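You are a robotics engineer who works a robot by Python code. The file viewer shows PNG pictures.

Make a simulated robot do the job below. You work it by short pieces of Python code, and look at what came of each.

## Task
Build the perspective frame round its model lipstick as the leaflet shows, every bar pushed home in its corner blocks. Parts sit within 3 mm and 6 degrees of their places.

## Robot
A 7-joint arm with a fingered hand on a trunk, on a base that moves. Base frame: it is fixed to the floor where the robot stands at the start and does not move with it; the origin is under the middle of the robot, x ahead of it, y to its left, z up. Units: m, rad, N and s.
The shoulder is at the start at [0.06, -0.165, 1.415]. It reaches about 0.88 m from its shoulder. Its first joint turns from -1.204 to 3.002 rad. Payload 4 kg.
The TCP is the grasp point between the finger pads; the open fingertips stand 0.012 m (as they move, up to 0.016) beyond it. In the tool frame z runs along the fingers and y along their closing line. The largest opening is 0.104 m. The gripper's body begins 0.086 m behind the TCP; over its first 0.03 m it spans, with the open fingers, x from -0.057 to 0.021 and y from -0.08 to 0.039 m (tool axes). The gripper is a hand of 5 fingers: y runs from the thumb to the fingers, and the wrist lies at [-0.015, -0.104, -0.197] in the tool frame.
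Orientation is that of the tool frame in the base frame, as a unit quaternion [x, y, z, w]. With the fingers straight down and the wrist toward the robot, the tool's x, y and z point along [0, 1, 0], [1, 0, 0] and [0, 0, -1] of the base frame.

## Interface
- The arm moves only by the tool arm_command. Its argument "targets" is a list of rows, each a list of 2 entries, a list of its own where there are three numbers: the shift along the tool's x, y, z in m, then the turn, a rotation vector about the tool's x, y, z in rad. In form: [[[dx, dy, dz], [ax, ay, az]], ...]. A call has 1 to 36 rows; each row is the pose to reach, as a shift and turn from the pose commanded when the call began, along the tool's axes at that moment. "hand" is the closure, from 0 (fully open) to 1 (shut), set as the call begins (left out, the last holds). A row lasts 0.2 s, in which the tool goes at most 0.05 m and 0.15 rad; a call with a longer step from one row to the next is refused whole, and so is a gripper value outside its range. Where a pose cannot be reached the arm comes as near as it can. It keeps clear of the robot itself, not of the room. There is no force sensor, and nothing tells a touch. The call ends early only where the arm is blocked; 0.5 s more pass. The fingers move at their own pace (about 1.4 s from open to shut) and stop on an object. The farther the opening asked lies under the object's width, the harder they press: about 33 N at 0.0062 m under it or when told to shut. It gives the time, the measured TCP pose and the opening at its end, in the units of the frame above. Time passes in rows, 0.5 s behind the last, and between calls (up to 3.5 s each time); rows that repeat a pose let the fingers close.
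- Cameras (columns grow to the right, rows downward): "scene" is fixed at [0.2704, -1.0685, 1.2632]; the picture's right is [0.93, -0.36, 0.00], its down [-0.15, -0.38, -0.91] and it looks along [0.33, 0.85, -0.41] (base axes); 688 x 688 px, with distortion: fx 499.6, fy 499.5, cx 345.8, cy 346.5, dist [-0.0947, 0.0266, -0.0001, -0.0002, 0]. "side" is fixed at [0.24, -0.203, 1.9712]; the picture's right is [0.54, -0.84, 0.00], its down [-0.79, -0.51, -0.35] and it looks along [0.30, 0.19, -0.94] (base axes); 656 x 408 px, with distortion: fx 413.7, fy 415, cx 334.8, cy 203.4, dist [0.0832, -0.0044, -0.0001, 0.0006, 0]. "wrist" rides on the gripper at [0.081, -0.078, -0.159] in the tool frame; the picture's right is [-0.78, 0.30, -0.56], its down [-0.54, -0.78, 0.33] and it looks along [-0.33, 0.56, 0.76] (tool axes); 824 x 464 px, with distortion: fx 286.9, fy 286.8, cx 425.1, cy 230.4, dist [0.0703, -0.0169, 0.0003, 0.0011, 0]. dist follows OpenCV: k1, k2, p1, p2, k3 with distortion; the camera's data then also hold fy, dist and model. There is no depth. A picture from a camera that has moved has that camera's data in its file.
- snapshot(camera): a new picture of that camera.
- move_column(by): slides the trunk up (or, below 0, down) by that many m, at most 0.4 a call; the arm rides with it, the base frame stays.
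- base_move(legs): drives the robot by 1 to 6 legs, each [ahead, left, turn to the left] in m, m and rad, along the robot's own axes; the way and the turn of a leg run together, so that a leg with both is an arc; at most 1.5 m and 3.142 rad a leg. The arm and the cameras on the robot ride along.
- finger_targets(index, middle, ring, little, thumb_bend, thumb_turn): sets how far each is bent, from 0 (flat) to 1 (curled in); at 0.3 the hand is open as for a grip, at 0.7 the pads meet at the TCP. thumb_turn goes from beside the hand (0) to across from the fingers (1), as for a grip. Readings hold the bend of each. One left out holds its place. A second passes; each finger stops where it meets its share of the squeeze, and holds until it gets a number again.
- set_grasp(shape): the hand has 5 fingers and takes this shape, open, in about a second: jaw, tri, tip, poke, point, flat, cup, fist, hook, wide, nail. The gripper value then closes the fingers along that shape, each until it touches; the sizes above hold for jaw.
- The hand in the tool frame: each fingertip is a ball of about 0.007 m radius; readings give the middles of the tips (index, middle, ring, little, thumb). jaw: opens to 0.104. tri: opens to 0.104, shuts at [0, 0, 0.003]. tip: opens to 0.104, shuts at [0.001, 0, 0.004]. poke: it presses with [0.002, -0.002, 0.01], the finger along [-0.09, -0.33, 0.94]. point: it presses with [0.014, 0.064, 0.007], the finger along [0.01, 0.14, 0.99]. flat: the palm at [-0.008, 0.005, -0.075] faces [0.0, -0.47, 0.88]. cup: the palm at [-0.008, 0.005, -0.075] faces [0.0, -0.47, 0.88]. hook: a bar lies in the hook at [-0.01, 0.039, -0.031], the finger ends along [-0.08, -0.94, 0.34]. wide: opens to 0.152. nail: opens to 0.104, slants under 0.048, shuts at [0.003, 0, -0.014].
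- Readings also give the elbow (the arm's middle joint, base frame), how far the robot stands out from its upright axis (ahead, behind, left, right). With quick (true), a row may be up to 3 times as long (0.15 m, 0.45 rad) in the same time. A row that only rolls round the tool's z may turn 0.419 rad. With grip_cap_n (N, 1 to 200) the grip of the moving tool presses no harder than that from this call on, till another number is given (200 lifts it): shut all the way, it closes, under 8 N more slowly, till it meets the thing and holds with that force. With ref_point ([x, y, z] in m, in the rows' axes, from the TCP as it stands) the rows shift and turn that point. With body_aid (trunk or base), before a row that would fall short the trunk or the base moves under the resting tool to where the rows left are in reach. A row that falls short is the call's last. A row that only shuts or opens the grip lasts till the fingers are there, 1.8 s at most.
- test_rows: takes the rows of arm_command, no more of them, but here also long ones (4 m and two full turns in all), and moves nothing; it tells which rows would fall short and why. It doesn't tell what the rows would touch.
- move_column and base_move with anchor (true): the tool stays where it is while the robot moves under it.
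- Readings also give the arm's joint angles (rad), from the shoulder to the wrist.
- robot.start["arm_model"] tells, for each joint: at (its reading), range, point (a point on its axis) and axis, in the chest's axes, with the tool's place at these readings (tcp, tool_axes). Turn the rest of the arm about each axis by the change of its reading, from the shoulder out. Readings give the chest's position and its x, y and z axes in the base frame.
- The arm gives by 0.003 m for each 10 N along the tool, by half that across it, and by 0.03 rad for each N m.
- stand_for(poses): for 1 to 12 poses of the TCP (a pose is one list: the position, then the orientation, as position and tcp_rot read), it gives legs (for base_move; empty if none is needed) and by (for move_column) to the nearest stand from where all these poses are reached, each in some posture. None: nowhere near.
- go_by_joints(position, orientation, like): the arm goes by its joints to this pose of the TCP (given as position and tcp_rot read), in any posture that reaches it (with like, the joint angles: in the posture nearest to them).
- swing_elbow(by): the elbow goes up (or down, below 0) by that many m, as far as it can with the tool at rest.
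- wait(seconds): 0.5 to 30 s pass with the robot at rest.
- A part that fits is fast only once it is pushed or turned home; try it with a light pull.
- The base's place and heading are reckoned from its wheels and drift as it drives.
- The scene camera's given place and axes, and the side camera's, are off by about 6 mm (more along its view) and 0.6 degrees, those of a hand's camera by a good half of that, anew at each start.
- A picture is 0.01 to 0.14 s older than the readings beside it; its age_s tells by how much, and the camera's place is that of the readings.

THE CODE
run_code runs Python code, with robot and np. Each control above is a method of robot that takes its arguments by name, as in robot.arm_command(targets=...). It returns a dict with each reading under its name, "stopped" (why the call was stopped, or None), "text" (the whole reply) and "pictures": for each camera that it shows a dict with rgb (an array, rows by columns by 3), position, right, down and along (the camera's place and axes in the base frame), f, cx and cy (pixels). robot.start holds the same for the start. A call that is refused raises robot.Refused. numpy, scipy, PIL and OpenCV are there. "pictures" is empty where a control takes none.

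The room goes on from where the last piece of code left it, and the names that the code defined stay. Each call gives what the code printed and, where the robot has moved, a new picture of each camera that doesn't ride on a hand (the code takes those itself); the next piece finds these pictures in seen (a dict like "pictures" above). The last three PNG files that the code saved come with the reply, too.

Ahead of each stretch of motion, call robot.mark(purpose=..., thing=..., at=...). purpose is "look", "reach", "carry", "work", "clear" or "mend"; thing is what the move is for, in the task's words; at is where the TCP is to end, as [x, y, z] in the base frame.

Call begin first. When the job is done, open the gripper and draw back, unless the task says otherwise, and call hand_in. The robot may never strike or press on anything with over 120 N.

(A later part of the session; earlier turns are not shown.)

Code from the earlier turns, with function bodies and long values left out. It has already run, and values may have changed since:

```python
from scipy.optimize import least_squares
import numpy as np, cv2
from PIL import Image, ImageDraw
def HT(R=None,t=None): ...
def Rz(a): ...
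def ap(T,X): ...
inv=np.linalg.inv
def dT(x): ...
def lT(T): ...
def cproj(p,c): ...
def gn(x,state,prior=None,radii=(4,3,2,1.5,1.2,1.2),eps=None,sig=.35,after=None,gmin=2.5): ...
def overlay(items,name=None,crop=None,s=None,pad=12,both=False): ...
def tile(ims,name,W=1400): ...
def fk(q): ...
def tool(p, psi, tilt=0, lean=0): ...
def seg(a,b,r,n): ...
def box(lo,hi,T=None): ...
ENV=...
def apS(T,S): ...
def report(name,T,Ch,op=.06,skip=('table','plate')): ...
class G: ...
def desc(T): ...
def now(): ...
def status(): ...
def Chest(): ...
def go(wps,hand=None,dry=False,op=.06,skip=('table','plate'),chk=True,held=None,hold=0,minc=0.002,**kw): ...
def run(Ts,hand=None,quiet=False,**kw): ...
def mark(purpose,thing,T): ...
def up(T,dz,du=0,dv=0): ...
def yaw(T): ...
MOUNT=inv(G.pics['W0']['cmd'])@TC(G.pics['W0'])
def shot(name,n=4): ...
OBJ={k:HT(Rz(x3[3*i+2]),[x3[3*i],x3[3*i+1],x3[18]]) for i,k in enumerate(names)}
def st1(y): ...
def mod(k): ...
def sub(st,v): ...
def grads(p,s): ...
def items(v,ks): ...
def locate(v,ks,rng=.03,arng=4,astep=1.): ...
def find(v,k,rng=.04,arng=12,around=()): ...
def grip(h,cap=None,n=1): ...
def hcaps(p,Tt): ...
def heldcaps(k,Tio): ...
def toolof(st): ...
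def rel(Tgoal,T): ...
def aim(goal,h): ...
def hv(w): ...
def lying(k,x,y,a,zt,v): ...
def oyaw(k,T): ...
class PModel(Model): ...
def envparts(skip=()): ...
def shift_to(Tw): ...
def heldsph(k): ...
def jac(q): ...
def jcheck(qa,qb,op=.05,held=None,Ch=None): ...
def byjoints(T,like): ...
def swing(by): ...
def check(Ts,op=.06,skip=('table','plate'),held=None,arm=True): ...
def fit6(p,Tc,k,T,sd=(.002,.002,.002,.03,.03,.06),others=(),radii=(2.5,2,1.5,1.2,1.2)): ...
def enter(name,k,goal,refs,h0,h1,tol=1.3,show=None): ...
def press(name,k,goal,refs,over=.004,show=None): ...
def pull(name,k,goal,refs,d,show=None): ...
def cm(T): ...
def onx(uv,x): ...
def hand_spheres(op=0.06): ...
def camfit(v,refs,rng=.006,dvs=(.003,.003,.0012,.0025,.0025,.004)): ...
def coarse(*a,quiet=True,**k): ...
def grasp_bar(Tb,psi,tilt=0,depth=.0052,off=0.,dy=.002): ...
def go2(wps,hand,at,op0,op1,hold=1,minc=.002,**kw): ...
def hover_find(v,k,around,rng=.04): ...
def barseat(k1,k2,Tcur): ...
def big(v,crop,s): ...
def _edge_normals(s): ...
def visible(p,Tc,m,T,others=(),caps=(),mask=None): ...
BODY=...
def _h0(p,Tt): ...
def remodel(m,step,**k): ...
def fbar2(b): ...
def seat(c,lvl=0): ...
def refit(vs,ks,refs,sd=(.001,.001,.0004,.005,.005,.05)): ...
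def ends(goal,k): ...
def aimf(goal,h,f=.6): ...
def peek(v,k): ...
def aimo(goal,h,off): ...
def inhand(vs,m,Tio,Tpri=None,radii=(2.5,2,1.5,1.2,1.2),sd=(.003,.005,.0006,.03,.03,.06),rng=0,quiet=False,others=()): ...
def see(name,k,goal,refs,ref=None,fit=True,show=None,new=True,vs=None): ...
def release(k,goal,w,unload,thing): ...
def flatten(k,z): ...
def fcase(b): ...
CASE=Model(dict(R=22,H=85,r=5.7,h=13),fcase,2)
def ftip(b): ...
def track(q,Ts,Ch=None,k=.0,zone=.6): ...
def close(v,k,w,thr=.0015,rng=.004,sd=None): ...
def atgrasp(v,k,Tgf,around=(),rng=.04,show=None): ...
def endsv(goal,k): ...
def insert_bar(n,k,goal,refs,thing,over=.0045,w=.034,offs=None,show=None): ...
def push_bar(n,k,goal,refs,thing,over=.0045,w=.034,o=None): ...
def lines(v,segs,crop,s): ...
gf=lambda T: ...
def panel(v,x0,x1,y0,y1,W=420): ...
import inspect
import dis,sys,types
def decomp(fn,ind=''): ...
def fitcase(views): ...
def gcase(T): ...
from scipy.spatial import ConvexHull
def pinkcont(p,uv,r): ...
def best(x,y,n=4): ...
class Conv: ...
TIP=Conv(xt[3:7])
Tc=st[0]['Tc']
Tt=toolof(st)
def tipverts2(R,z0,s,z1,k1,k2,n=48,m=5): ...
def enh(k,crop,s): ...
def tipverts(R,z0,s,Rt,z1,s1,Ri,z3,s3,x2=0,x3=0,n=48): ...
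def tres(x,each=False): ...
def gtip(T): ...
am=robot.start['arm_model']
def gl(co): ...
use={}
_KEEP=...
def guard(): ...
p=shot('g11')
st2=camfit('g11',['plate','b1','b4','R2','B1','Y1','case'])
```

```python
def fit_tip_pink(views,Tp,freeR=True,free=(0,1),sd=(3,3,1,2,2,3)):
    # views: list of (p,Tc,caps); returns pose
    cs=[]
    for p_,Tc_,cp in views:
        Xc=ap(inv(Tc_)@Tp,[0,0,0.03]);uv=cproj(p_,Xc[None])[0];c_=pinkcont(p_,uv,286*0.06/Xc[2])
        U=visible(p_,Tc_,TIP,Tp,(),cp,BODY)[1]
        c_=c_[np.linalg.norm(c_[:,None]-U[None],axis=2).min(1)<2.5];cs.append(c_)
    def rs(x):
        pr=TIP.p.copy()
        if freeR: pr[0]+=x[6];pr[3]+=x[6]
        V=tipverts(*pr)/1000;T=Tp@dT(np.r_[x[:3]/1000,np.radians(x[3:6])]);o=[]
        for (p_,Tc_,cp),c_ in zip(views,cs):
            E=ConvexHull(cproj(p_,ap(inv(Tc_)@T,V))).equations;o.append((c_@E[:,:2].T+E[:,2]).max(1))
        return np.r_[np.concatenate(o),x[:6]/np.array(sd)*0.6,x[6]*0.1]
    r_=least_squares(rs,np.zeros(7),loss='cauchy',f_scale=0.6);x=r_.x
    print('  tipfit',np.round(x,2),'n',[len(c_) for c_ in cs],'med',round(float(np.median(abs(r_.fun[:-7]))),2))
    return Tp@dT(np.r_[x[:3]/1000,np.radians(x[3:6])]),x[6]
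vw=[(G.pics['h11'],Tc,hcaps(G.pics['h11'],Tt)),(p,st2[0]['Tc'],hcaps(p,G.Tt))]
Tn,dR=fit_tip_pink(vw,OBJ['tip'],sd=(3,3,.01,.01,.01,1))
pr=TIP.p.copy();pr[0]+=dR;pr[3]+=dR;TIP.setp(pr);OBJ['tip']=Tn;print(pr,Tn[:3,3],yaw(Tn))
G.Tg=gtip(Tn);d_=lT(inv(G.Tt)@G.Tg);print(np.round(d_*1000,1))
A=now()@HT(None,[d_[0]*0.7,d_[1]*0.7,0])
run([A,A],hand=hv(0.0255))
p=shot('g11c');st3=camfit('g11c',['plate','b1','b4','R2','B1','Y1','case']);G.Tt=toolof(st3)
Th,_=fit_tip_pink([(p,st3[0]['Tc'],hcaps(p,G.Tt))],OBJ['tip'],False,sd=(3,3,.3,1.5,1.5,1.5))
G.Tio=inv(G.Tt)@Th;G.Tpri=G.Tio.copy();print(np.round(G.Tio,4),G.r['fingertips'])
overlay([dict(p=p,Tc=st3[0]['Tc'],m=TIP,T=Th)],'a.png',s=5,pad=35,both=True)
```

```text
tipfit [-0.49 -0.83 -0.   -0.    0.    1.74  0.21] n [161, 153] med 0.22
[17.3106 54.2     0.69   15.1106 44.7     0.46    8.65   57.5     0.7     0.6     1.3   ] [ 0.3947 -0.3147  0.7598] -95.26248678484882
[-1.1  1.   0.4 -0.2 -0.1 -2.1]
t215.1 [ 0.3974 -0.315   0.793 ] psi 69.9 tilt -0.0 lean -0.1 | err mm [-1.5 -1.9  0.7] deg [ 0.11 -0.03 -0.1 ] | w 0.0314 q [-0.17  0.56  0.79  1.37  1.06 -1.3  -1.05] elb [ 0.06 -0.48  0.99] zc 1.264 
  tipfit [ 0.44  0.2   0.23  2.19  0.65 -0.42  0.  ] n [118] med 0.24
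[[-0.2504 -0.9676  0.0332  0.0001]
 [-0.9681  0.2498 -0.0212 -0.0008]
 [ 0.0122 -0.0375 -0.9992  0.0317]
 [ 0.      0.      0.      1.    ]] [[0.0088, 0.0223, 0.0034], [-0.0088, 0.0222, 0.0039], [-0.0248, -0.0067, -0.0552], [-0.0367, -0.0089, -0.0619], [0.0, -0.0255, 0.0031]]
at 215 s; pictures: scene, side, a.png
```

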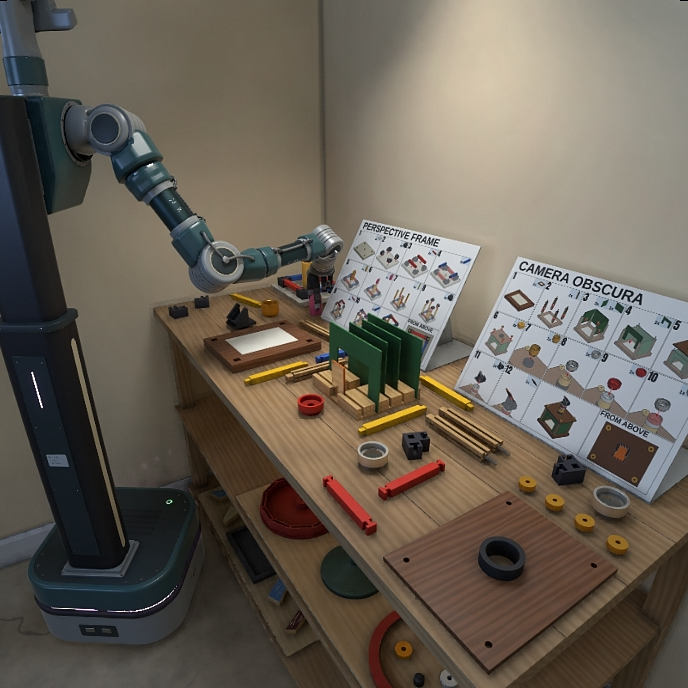

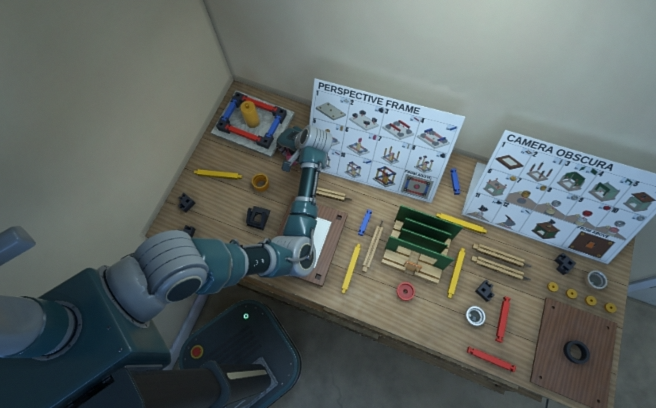

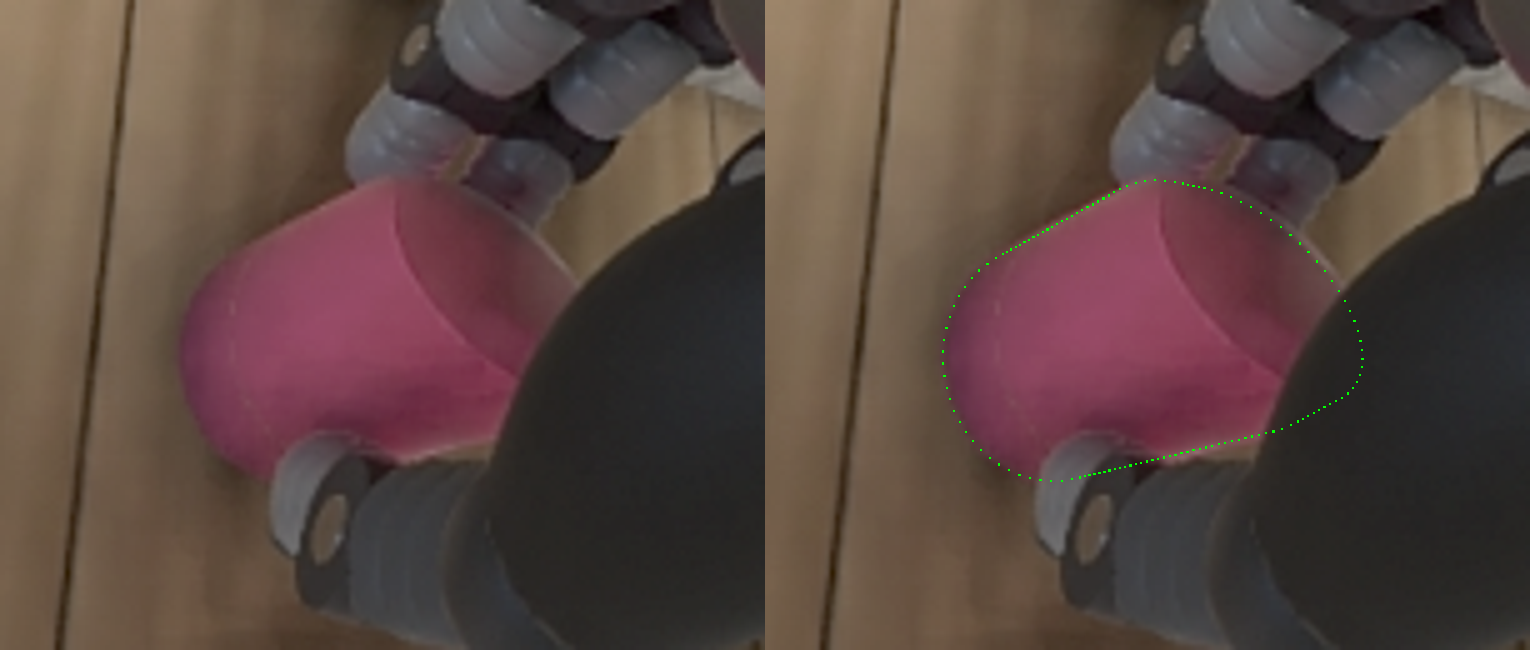

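```python
Th,_=fit_tip_pink([(p,st3[0]['Tc'],hcaps(p,G.Tt))],OBJ['tip'],False,sd=(3,3,.05,.05,.05,.3))
G.Tio=inv(G.Tt)@Th;G.Tpri=G.Tio.copy();print(np.round(G.Tio,4))
# case as placed
vs_=[(G.pics['h11'],Tc),(G.pics['g11'],st2[0]['Tc']),(p,st3[0]['Tc'])]
x0=np.r_[0,0,0,CASE.v/1000];Cg=OBJ['case'].copy();v_keep=CASE.v.copy()
def fc(x): return [dict(p=p_,Tc=Tc_,m=CASE,v=x[3:]*1000,T=HT(None,[x[0],x[1],x[2]])@Cg,caps=hcaps(p_,Tc_@inv(MOUNT@dT(G.xh))),mask=BODY,others=[(mod(k),OBJ[k]) for k in('b4','R2','B2')]) for p_,Tc_ in vs_]
def af(x): CASE.v[:]=x[3:]*1000;CASE.build()
x,info=gn(x0,fc,prior=lambda x:(x-x0)/np.array([.001,.001,.002,.001,.002,.0003,.002]),radii=(2,1.5,1.2,1.2),after=af,gmin=1.2);print(np.round(x*1000,2),info)
its=fc(x);tile([overlay([i],None,s=5,both=True) for i in its[:2]],'a.png');print(its[0]['T'][:3,3])
```

```text
tipfit [ 0.43 -0.02  0.    0.01 -0.   -0.04  0.  ] n [118] med 0.23
[[-0.2566 -0.9665 -0.0007  0.0003]
 [-0.9665  0.2566 -0.0006 -0.0009]
 [ 0.0007  0.0005 -1.      0.0319]
 [ 0.      0.      0.      1.    ]]
[-0.4  -0.64  1.38 22.79 86.87  5.87 10.95] {'n': 586, 'N': 641, 'inl': 475, 'med': 0.197, 'sd': array([0.0003, 0.0004, 0.0002, 0.0001, 0.0002, 0.0001, 0.0002])}
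[ 0.4694 -0.1418  0.8643]
at 215 s; pictures: a.png
```

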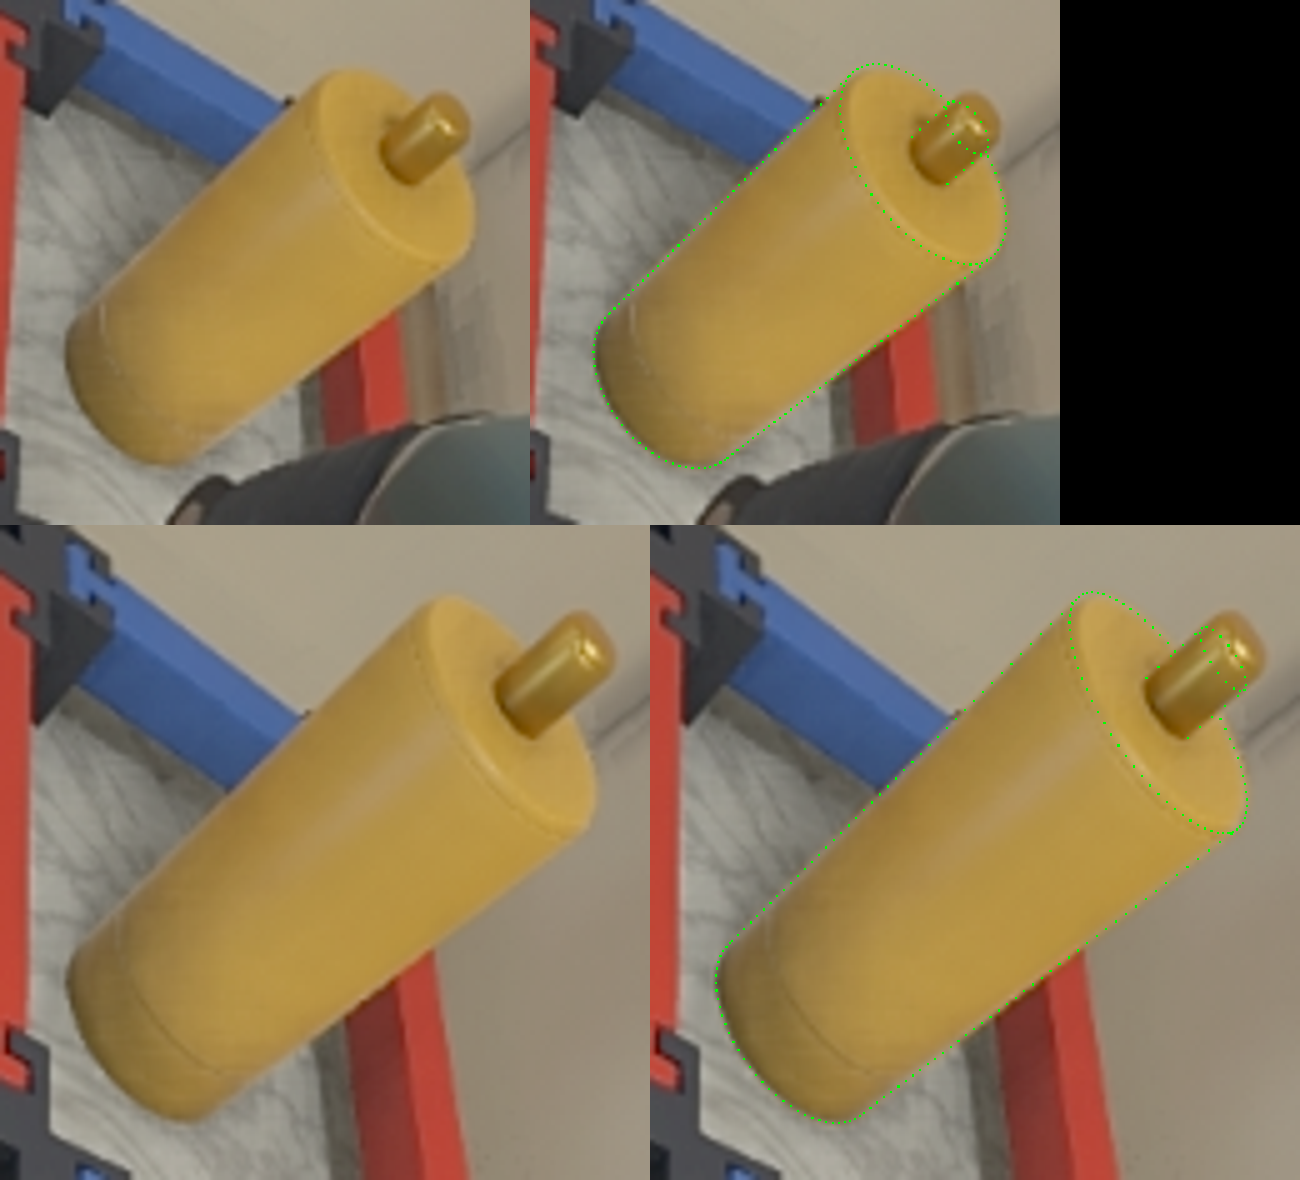

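```python
CASE.set(R=22.75,H=87.3,r=5.85,h=13.0);OBJ['case']=HT(None,[0.4695,-0.1416,0.8645])
ENV['case']=box((-.02,-.02,-0.087),(.02,.02,0.0),OBJ['case']);ENV['casepeg']=box((-.006,-.006,0),(.006,.006,0.0145),OBJ['case'])
# the tip's yaw estimate lies between -95 and -97.8: take -96.5
G.Tio=G.Tio@HT(Rz(-1.2));G.Tpri=G.Tio.copy()
goal=HT(Rz(-91.7),[0.4695,-0.1416,0.8648])
G.off0=np.array([-0.0025,-0.0008,-0.0012])
Tp=up(goal,0.0195)@inv(G.Tio);N=now()
held=apS(G.Tio,np.array(seg((0,0,.017),(0,0,.05),.017,3)))
envparts(skip=('tip',))
mark('carry','pink lipstick tip',goal@inv(G.Tio))
go([(up(N,0.11,0.0,0.02),0.06,0.9),(cm(up(Tp,0.035,-0.005,-0.01)),0.025,0.9),(cm(Tp),0,0.3)],op=0.032,held=held,hold=2)
refs=['plate','b1','b4','b5','b6','R1','R2','B1','B2','case']
def seetip(n,show=None):
    p=shot(n);p['held']=[(ap(G.Tio,[0,0,.008]),ap(G.Tio,[0,0,.055]),0.021)]
    st=camfit(n,refs);G.Tt=toolof(st);G.st=st
    Th,_=fit_tip_pink([(p,st[0]['Tc'],_h0(p,G.Tt))],G.Tt@G.Tpri,False,sd=(2,2,.1,.3,.3,.3));G.Tio=inv(G.Tt)@Th
    G.off=rel(goal,Th);G.tc=rel(now(),G.Tt)[0];print(' ',n,'part-goal',*G.off,'tool-cmd',G.tc)
    if show: overlay(st+[dict(p=p,Tc=st[0]['Tc'],m=TIP,T=Th)],show,crop=(280,190,500,400),s=3.5,both=True)
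seetip('d1','a.png')
```

```text
rows 13 hand [('casepeg', 0.006), ('leaf1', 0.02), ('case', 0.021)] arm [('leaf1', 0.078)] marg 0.53 D 0.50..0.571 q2max 0.79 q6max -1.32 qend [ 0.4  0.8  0.3  1.2  1.  -1.4 -0.8]
t218.2 [ 0.4736 -0.1421  0.9169] psi 74.6 tilt 0.1 lean -0.0 | err mm [ 1.1 -2.1 -0.5] deg [ 0.01 -0.08 -0.02] | w 0.0279 q [ 0.39  0.76  0.33  1.19  0.98 -1.38 -0.79] elb [ 0.17 -0.38  1.05] zc 1.267 
  (weak fit 2510 2168 1464 )
  tipfit [ 0.33  0.73 -0.    4.13 -0.01 -0.04  0.  ] n [126] med 0.26
  d1 part-goal [ 2.07 -1.47 18.37] [-0.06 -4.37 -0.02] tool-cmd [-1.28 -1.96 -2.33]
at 218 s; pictures: scene, side, a.png
```

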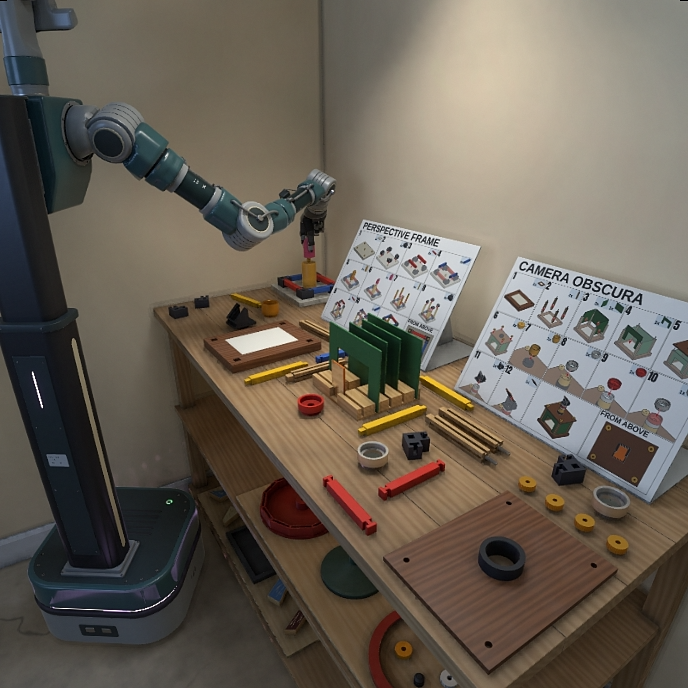

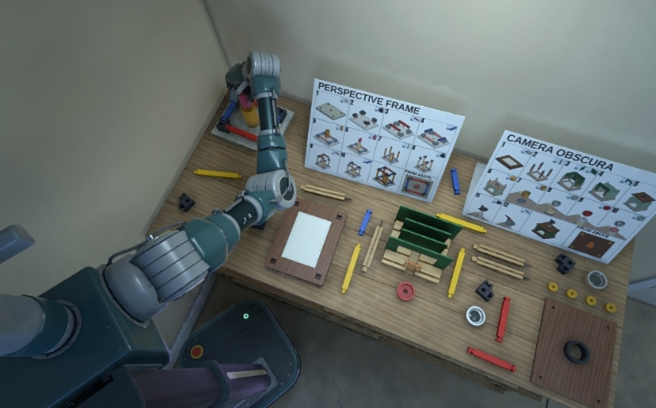

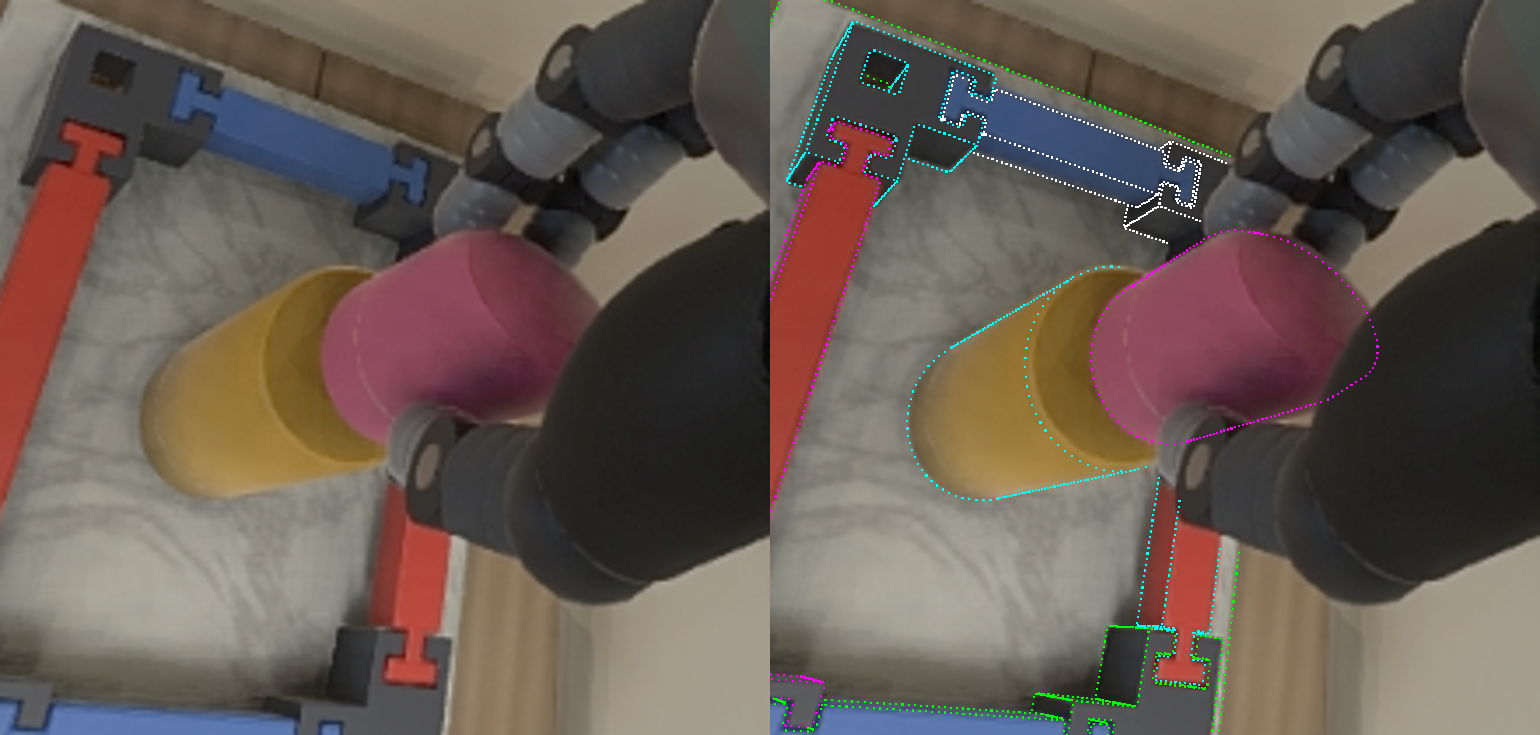

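```python
Mx=MOUNT@dT(G.xh);cr=(360,240,465,330)
ims=[overlay([dict(p=G.pics[k],Tc=Mx,m=TIP,T=T_)],None,crop=cr,s=6.5) for k,T_ in (('g11c',G.Tpri),('d1',G.Tpri),('g11c',G.Tio),('d1',G.Tio))]
tile(ims,'a.png');print(G.pics['g11c']['tips'],G.pics['d1']['tips'])
```

```text
[[ 0.0088  0.0223  0.0034]
 [-0.0088  0.0222  0.0039]
 [-0.0248 -0.0067 -0.0552]
 [-0.0367 -0.0089 -0.0619]
 [ 0.     -0.0255  0.0031]] [[ 0.0093  0.0205  0.0043]
 [-0.0091  0.0194  0.0031]
 [-0.0247 -0.0038 -0.0647]
 [-0.0375 -0.0048 -0.0711]
 [-0.0002 -0.0243  0.0029]]
at 218 s; pictures: a.png
```

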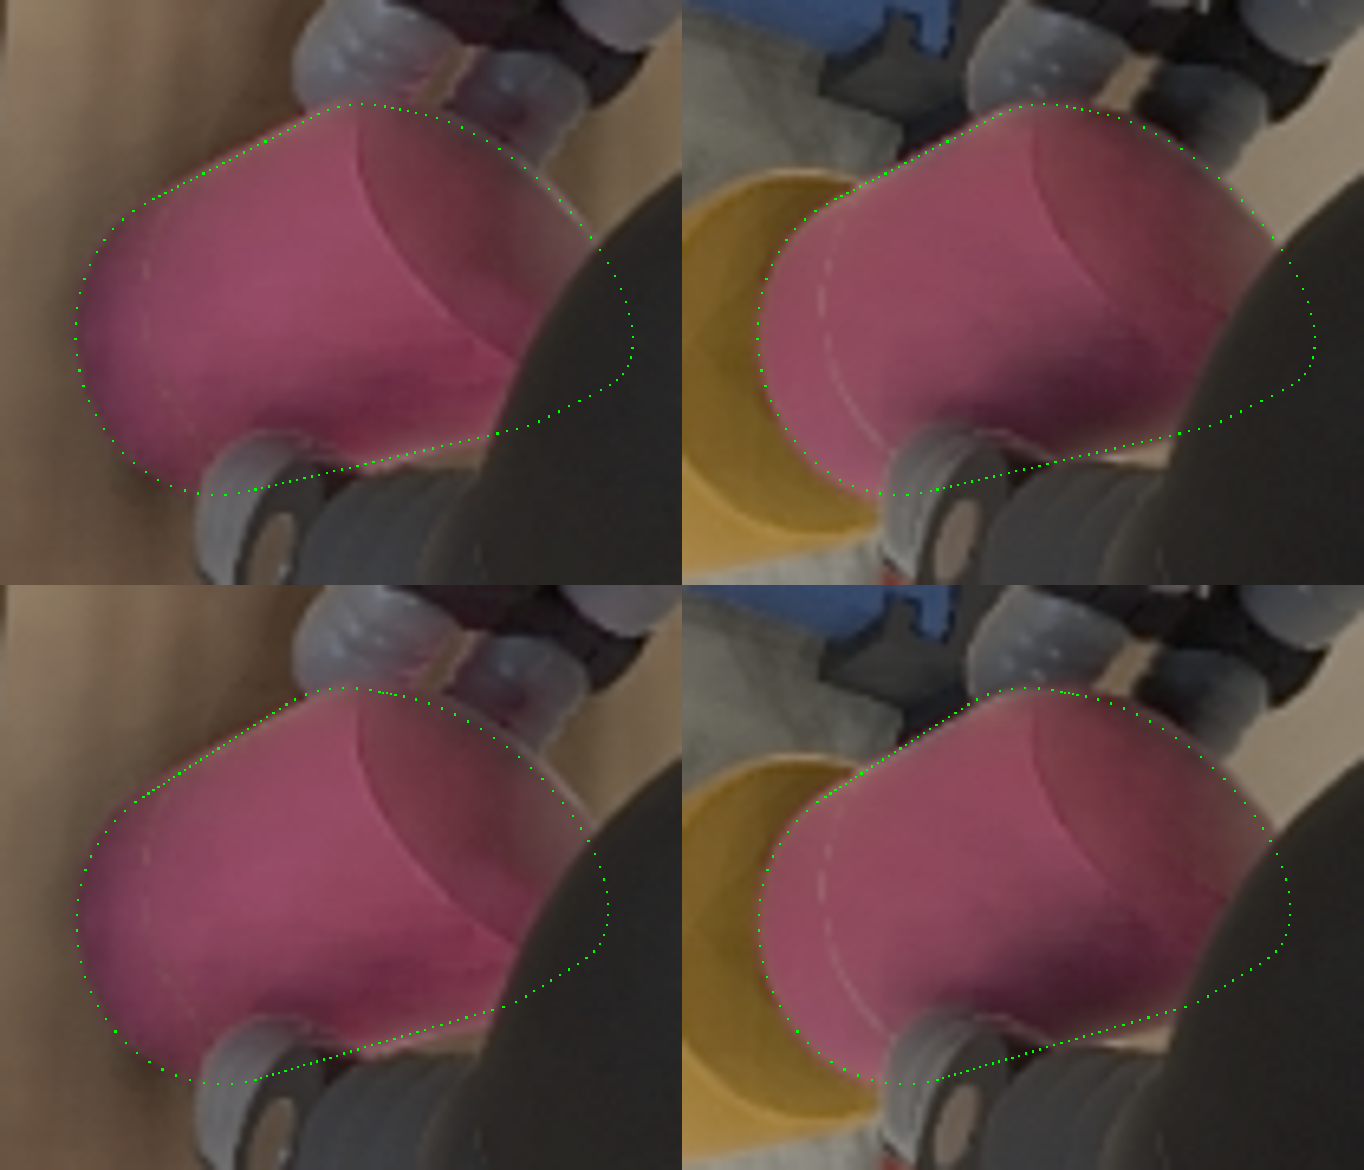

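```python
G.Tio=G.Tpri.copy()
def heldcaps(k,Tio,_o=heldcaps):
    if k=='tip': return [(ap(Tio,[0,0,.008]),ap(Tio,[0,0,.055]),0.021)]
    return _o(k,Tio)
G.sd=(0.001,0.001,0.0003,0.008,0.008,0.008);G.ref=[0,0,0];G.crop=(280,190,500,400);G.cs=3.5
Ta,_=inhand('g11c',TIP,G.Tio,G.Tpri,sd=G.sd)
st=see('d1','tip',goal,refs,new=False,vs=['d1'],show='a.png')
print(rel(goal,G.Tt@G.Tpri))
```

```text
inhand ['g11c'] d mm [ 0.2  0.7 -0.1] deg [ 0.3 -0.  -0.1] sd [0.18 0.2  0.28] [0.34 0.34 0.46] 74 67 0.153
  (weak fit 2510 2168 1464 )
  d1 part-goal [ 1.37 -1.18 18.5 ] [-0.69 -0.61  0.06] | tool-cmd [-1.28 -1.96 -2.33] | inhand [ 0.3  0.3 -0.1] [ 0.6 -0.6 -0. ] 118/144
(array([ 1.36, -1.12, 18.37]), array([ 0.07, -0.24,  0.02]))
at 218 s; pictures: a.png
```

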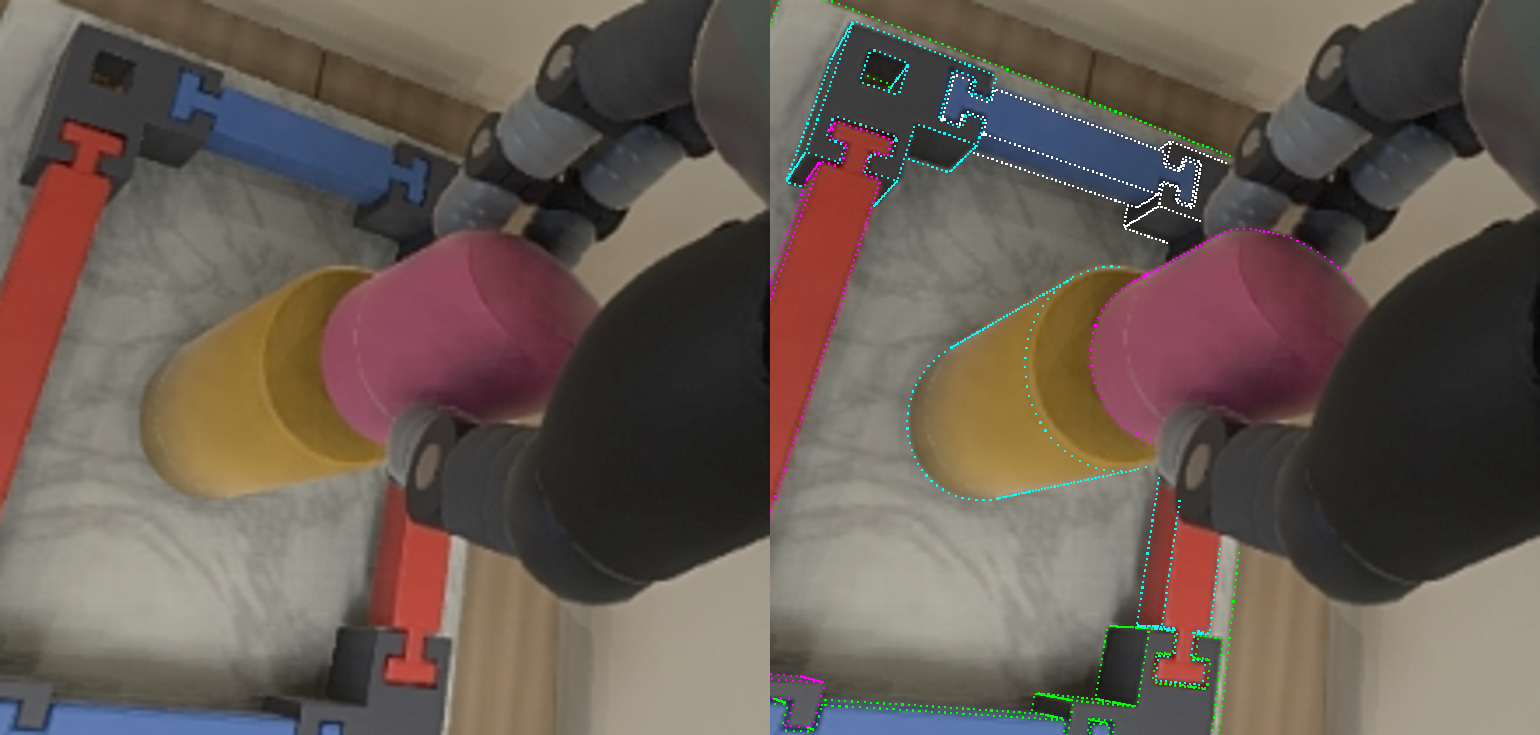

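```python
G.Tio=G.Tpri.copy()
mark('work','pink lipstick tip',goal@inv(G.Tio))
A=up(now(),-0.0015,-0.0009,0.0008)
run([A,A]+[up(A,-d) for d in (0.0012,0.0025,0.004,0.0055,0.0065)],quiet=True);status()
st=see('d2','tip',goal,refs)
```

```text
t220.0 [ 0.4694 -0.1412  0.9094] psi 74.6 tilt -0.0 lean -0.1 | err mm [-2.2 -2.   0. ] deg [ 0.15  0.   -0.02] | w 0.0280 q [ 0.38  0.75  0.33  1.18  0.98 -1.37 -0.8 ] elb [ 0.17 -0.38  1.05] zc 1.267 
  (weak fit 2471 2131 1435 )
  d2 part-goal [-0.16  0.36 11.38] [-0.33 -0.3   0.04] | tool-cmd [-1.99 -1.76 -1.44] | inhand [ 0.1  0.7 -0.1] [ 0.4 -0.2 -0. ] 58/71
at 220 s; pictures: scene, side
```

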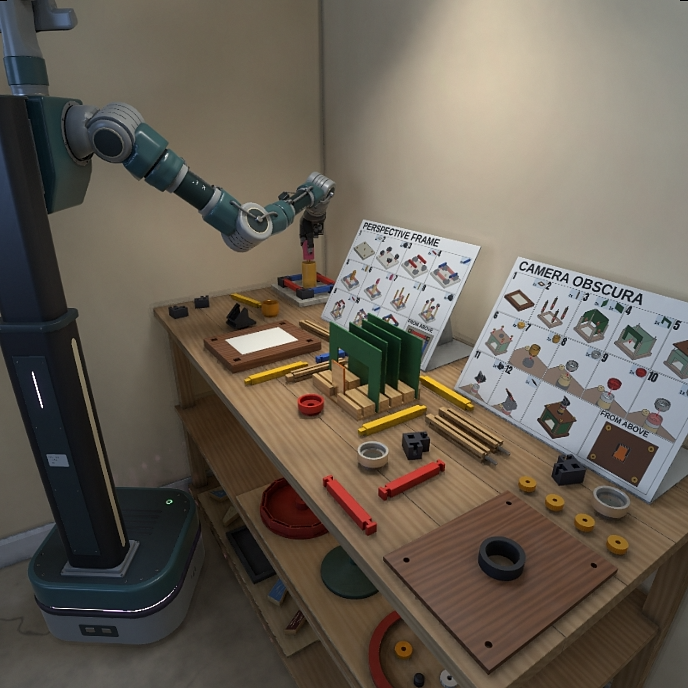

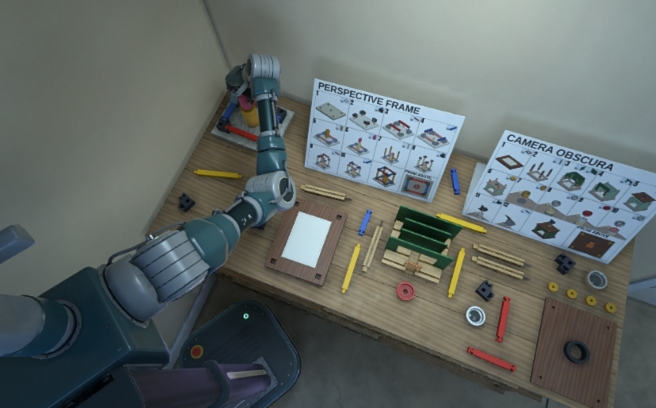

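```python
A=now();d_=0.0114+0.0035
run([up(A,-d_*x_) for x_ in np.linspace(0,1,8)[1:]],quiet=True);status()
G.sd=(0.001,0.001,0.001,0.01,0.01,0.01)
st=see('d3','tip',goal,refs,show='a.png')
```

```text
t221.9 [ 0.4699 -0.1402  0.8988] psi 74.6 tilt 0.2 lean -0.2 | err mm [-1.7 -1.   4.3] deg [ 0.21 -0.25 -0.02] | w 0.0286 q [ 0.37  0.74  0.33  1.16  0.98 -1.34 -0.82] elb [ 0.17 -0.38  1.04] zc 1.265 
  (weak fit 2417 2113 1360 )
  d3 part-goal [-0.47  0.48  0.12] [ 0.08 -0.28  0.03] | tool-cmd [-2.35 -1.44  1.53] | inhand [-0.1  0.3 -0.8] [ 0.2  0.1 -0. ] 49/70
at 222 s; pictures: scene, side, a.png
```

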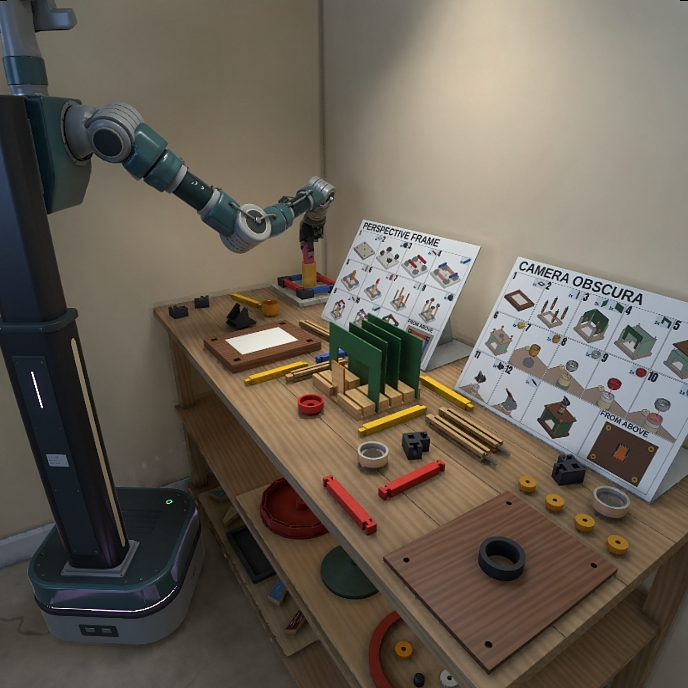

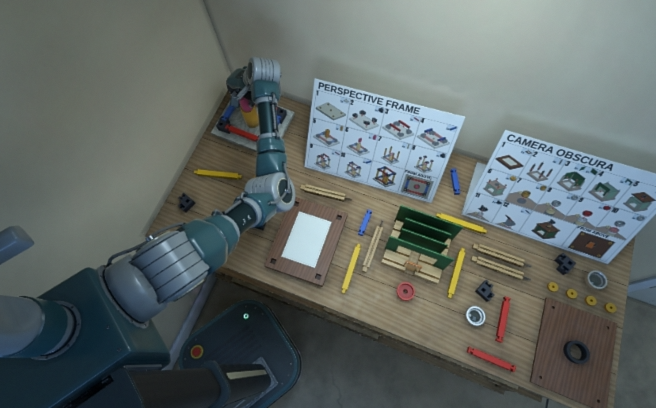

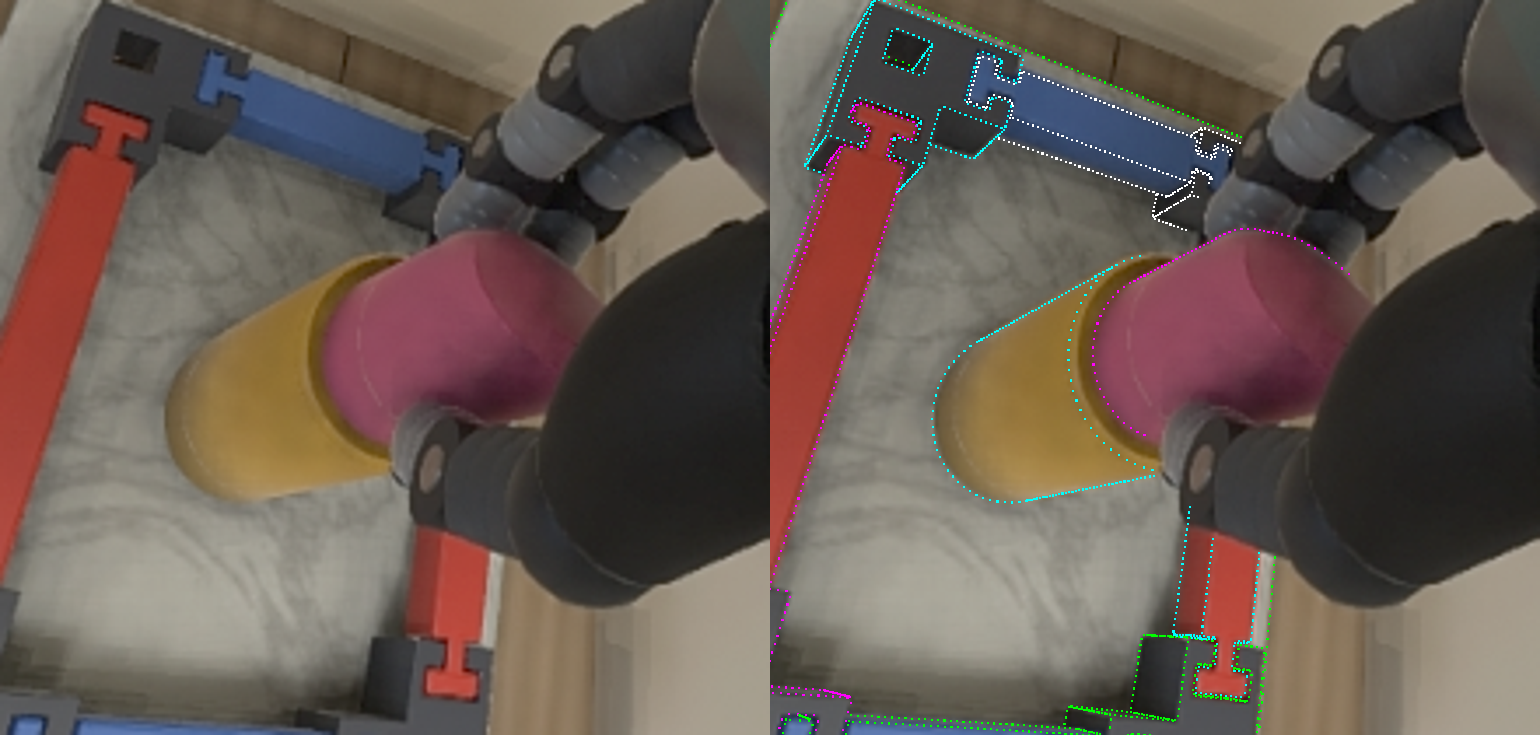

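```python
tipgoal=goal.copy()
ENV.pop('casepeg',None);ENV['tip']=box((-.015,-.015,0),(.015,.015,0.045),tipgoal);ENV['tip2']=box((-.004,-.012,0),(.015,.012,0.064),tipgoal)
def postframe(P,psi):
    z=P[:3,2].copy();z[2]=0;z/=np.linalg.norm(z);a=np.radians(psi)
    if z@[np.sin(a),-np.cos(a),0]<0: z=-z
    y=np.array([-z[1],z[0],0.]);return HT(np.c_[np.cross(y,z),y,z],P[:3,3])
def grasp_post(P,tilt=-17,s=0.046,h=0.0103,dy=0.002):
    pt=P[:3,3]+s*P[:3,2];pt[2]=G.zt+h
    return tool(pt,np.degrees(np.arctan2(P[1,1],P[0,1])),tilt)@HT(None,[0,dy,-0.0037])
LOW={'FR':'b4','BL':'b5','BR':'b6','FL':'b1'}
def postseat(c):
    B=OBJ[LOW[c]];a=(yaw(B)+45)%90-45;return HT(Rz(a),B[:3,3]+[0,0,0.0646])
Ch=Chest();envparts(skip=('tip','case'))
for k,psi in (('Y1',15),('Y2',93),('Y2',-87)):
    P=postframe(OBJ[k],psi);Tg=grasp_post(P);envparts(skip=('tip','case',k));print(desc(Tg));report(k,Tg,Ch,0.034)
Tio_=inv(Tg)@P;print(np.round(Tio_,3))
for c_ in ('BL','BR','FL','FR'):
    Tp=postseat(c_)@inv(Tio_);print(desc(Tp));report(c_,Tp,Ch,0.034)
```

```text
[ 0.2732 -0.1604  0.7737] psi 14.9 tilt -17.0 lean 0.0
Y1 D0.420 [('cup', 0.019), ('holder', 0.056)]  | q6-1 sw -120..120 best -20 [-0.3  0.3  0.3  1.9  0.2 -1.   0.7] c0.09
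[ 0.1753 -0.6136  0.7737] psi 92.7 tilt -17.0 lean 0.0
Y2 D0.581 [('green', -0.019), ('wood', -0.005)]  | q6+1 sw -90..-40 best -50 [-0.8  0.5  1.1  1.1 -1.6  1.7  1.3] c0.01 | q6-1 sw -90..-40 best -50 [-0.8  0.5  1.1  1.1  1.5 -1.7 -1.8] c0.01
[ 0.0814 -0.622   0.7737] psi -87.3 tilt -17.0 lean 0.0
Y2 D0.361 [('wood', 0.007), ('rack', 0.071)]  | q6-1 sw -50..50 best 50 [ 0.4 -0.2  2.4  2.1  0.  -1.   0.2] c0.13
[[-0.292 -0.    -0.956  0.043]
 [ 0.     1.    -0.    -0.002]
 [ 0.956 -0.    -0.292  0.02 ]
 [ 0.     0.     0.     1.   ]]
[ 0.526  -0.0606  0.9146] psi 87.6 tilt 73.0 lean 0.0
BL D0.538 [('tip', 0.022), ('wallL', 0.024)]  | q6+1 sw -120..90 best 20 [ 0.4  0.1  0.7  1.4 -2.6  0.5  1.1] c0.08 | q6-1 sw -120..120 best -50 [ 0.2  0.8 -0.3  1.4 -0.4 -0.4 -0.1] c0.09
[ 0.5213 -0.2206  0.9146] psi 87.7 tilt 73.0 lean 0.0
BR D0.500 [('tip', 0.014), ('tip2', 0.014)]  | q6+1 sw -120..90 best 0 [ 0.   0.3  0.8  1.5 -2.2  0.6  1. ] c0.08 | q6-1 sw -120..120 best -30 [-0.2  0.6  0.5  1.5  0.7 -0.3 -1.5] c0.10
[ 0.4064 -0.0572  0.9146] psi 88.1 tilt 73.0 lean 0.0
FL D0.453 [('wallL', 0.02), ('tip', 0.055)]  | q6+1 sw -120..30 best 30 [ 0.2 -0.2  0.7  1.8 -2.7  0.6  1. ] c0.11 | q6-1 sw -120..30 best -20 [-0.   0.4  0.1  1.8 -0.3 -0.5 -0.7] c0.09
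[ 0.4015 -0.2171  0.9146] psi 88.3 tilt 73.0 lean -0.0
FR D0.407 [('holder', 0.042), ('tip', 0.053)]  | q6+1 sw -110..100 best 0 [-0.2  0.1  0.7  1.9 -2.4  0.6  1.2] c0.11 | q6-1 sw -110..120 best -10 [-0.3  0.2  0.6  1.9  0.7 -0.5 -1.7] c0.11
at 222 s; pictures: none, as the robot has not moved
```

```python
guard()
release('tip',tipgoal,0.052,0.003,'pink lipstick tip')
OBJ['Y1']=postframe(OBJ['Y1'],15);envparts(skip=('tip','case'))
Hv=up(grasp_post(OBJ['Y1']),0.055);N=now();G.off0=np.array([-0.0015,-0.001,-0.001])
mark('reach','yellow post',Hv)
go([(up(N,0.062),0.02,0.7),(tool([0.40,-0.15,0.955],58,-4),0.05,1),(cm(up(Hv,0.03)),0.03,1),(cm(Hv),0,0.7)],op=0.052,hold=1)
it=hover_find('h12','Y1',['plate','b1','R2','b4'])
Image.fromarray(G.pics['h12']['rgb']).resize((1648,928),Image.BICUBIC).save('c.png')
overlay(it,'a.png',s=3,both=True)
```

```text
rows 13 hand [('tip2', 0.009), ('tip', 0.009), ('case', 0.038)] arm [('leaf1', 0.088)] marg 0.43 D 0.37..0.571 q2max 0.78 q6max -1.20 qend [-0.2  0.1  0.6  2.   0.2 -1.2  0.4]
t225.9 [ 0.272  -0.1603  0.8284] psi 14.8 tilt -17.0 lean 0.0 | err mm [-2.7 -0.9 -1.3] deg [ 0.02  0.03 -0.04] | w 0.0522 q [-0.26  0.2   0.46  2.03  0.27 -1.16  0.52] elb [-0.06 -0.45  0.94] zc 1.264 
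   coarse [ 0.0003 -0.0004  0.4   ] score 0.76
   Y1 moved [-0.  -0.1  0. ] [ 0.   0.  -0.1] inl 287 308 tool-cmd [-2.  -0.4 -2. ]
at 226 s; pictures: scene, side, c.png, a.png
```

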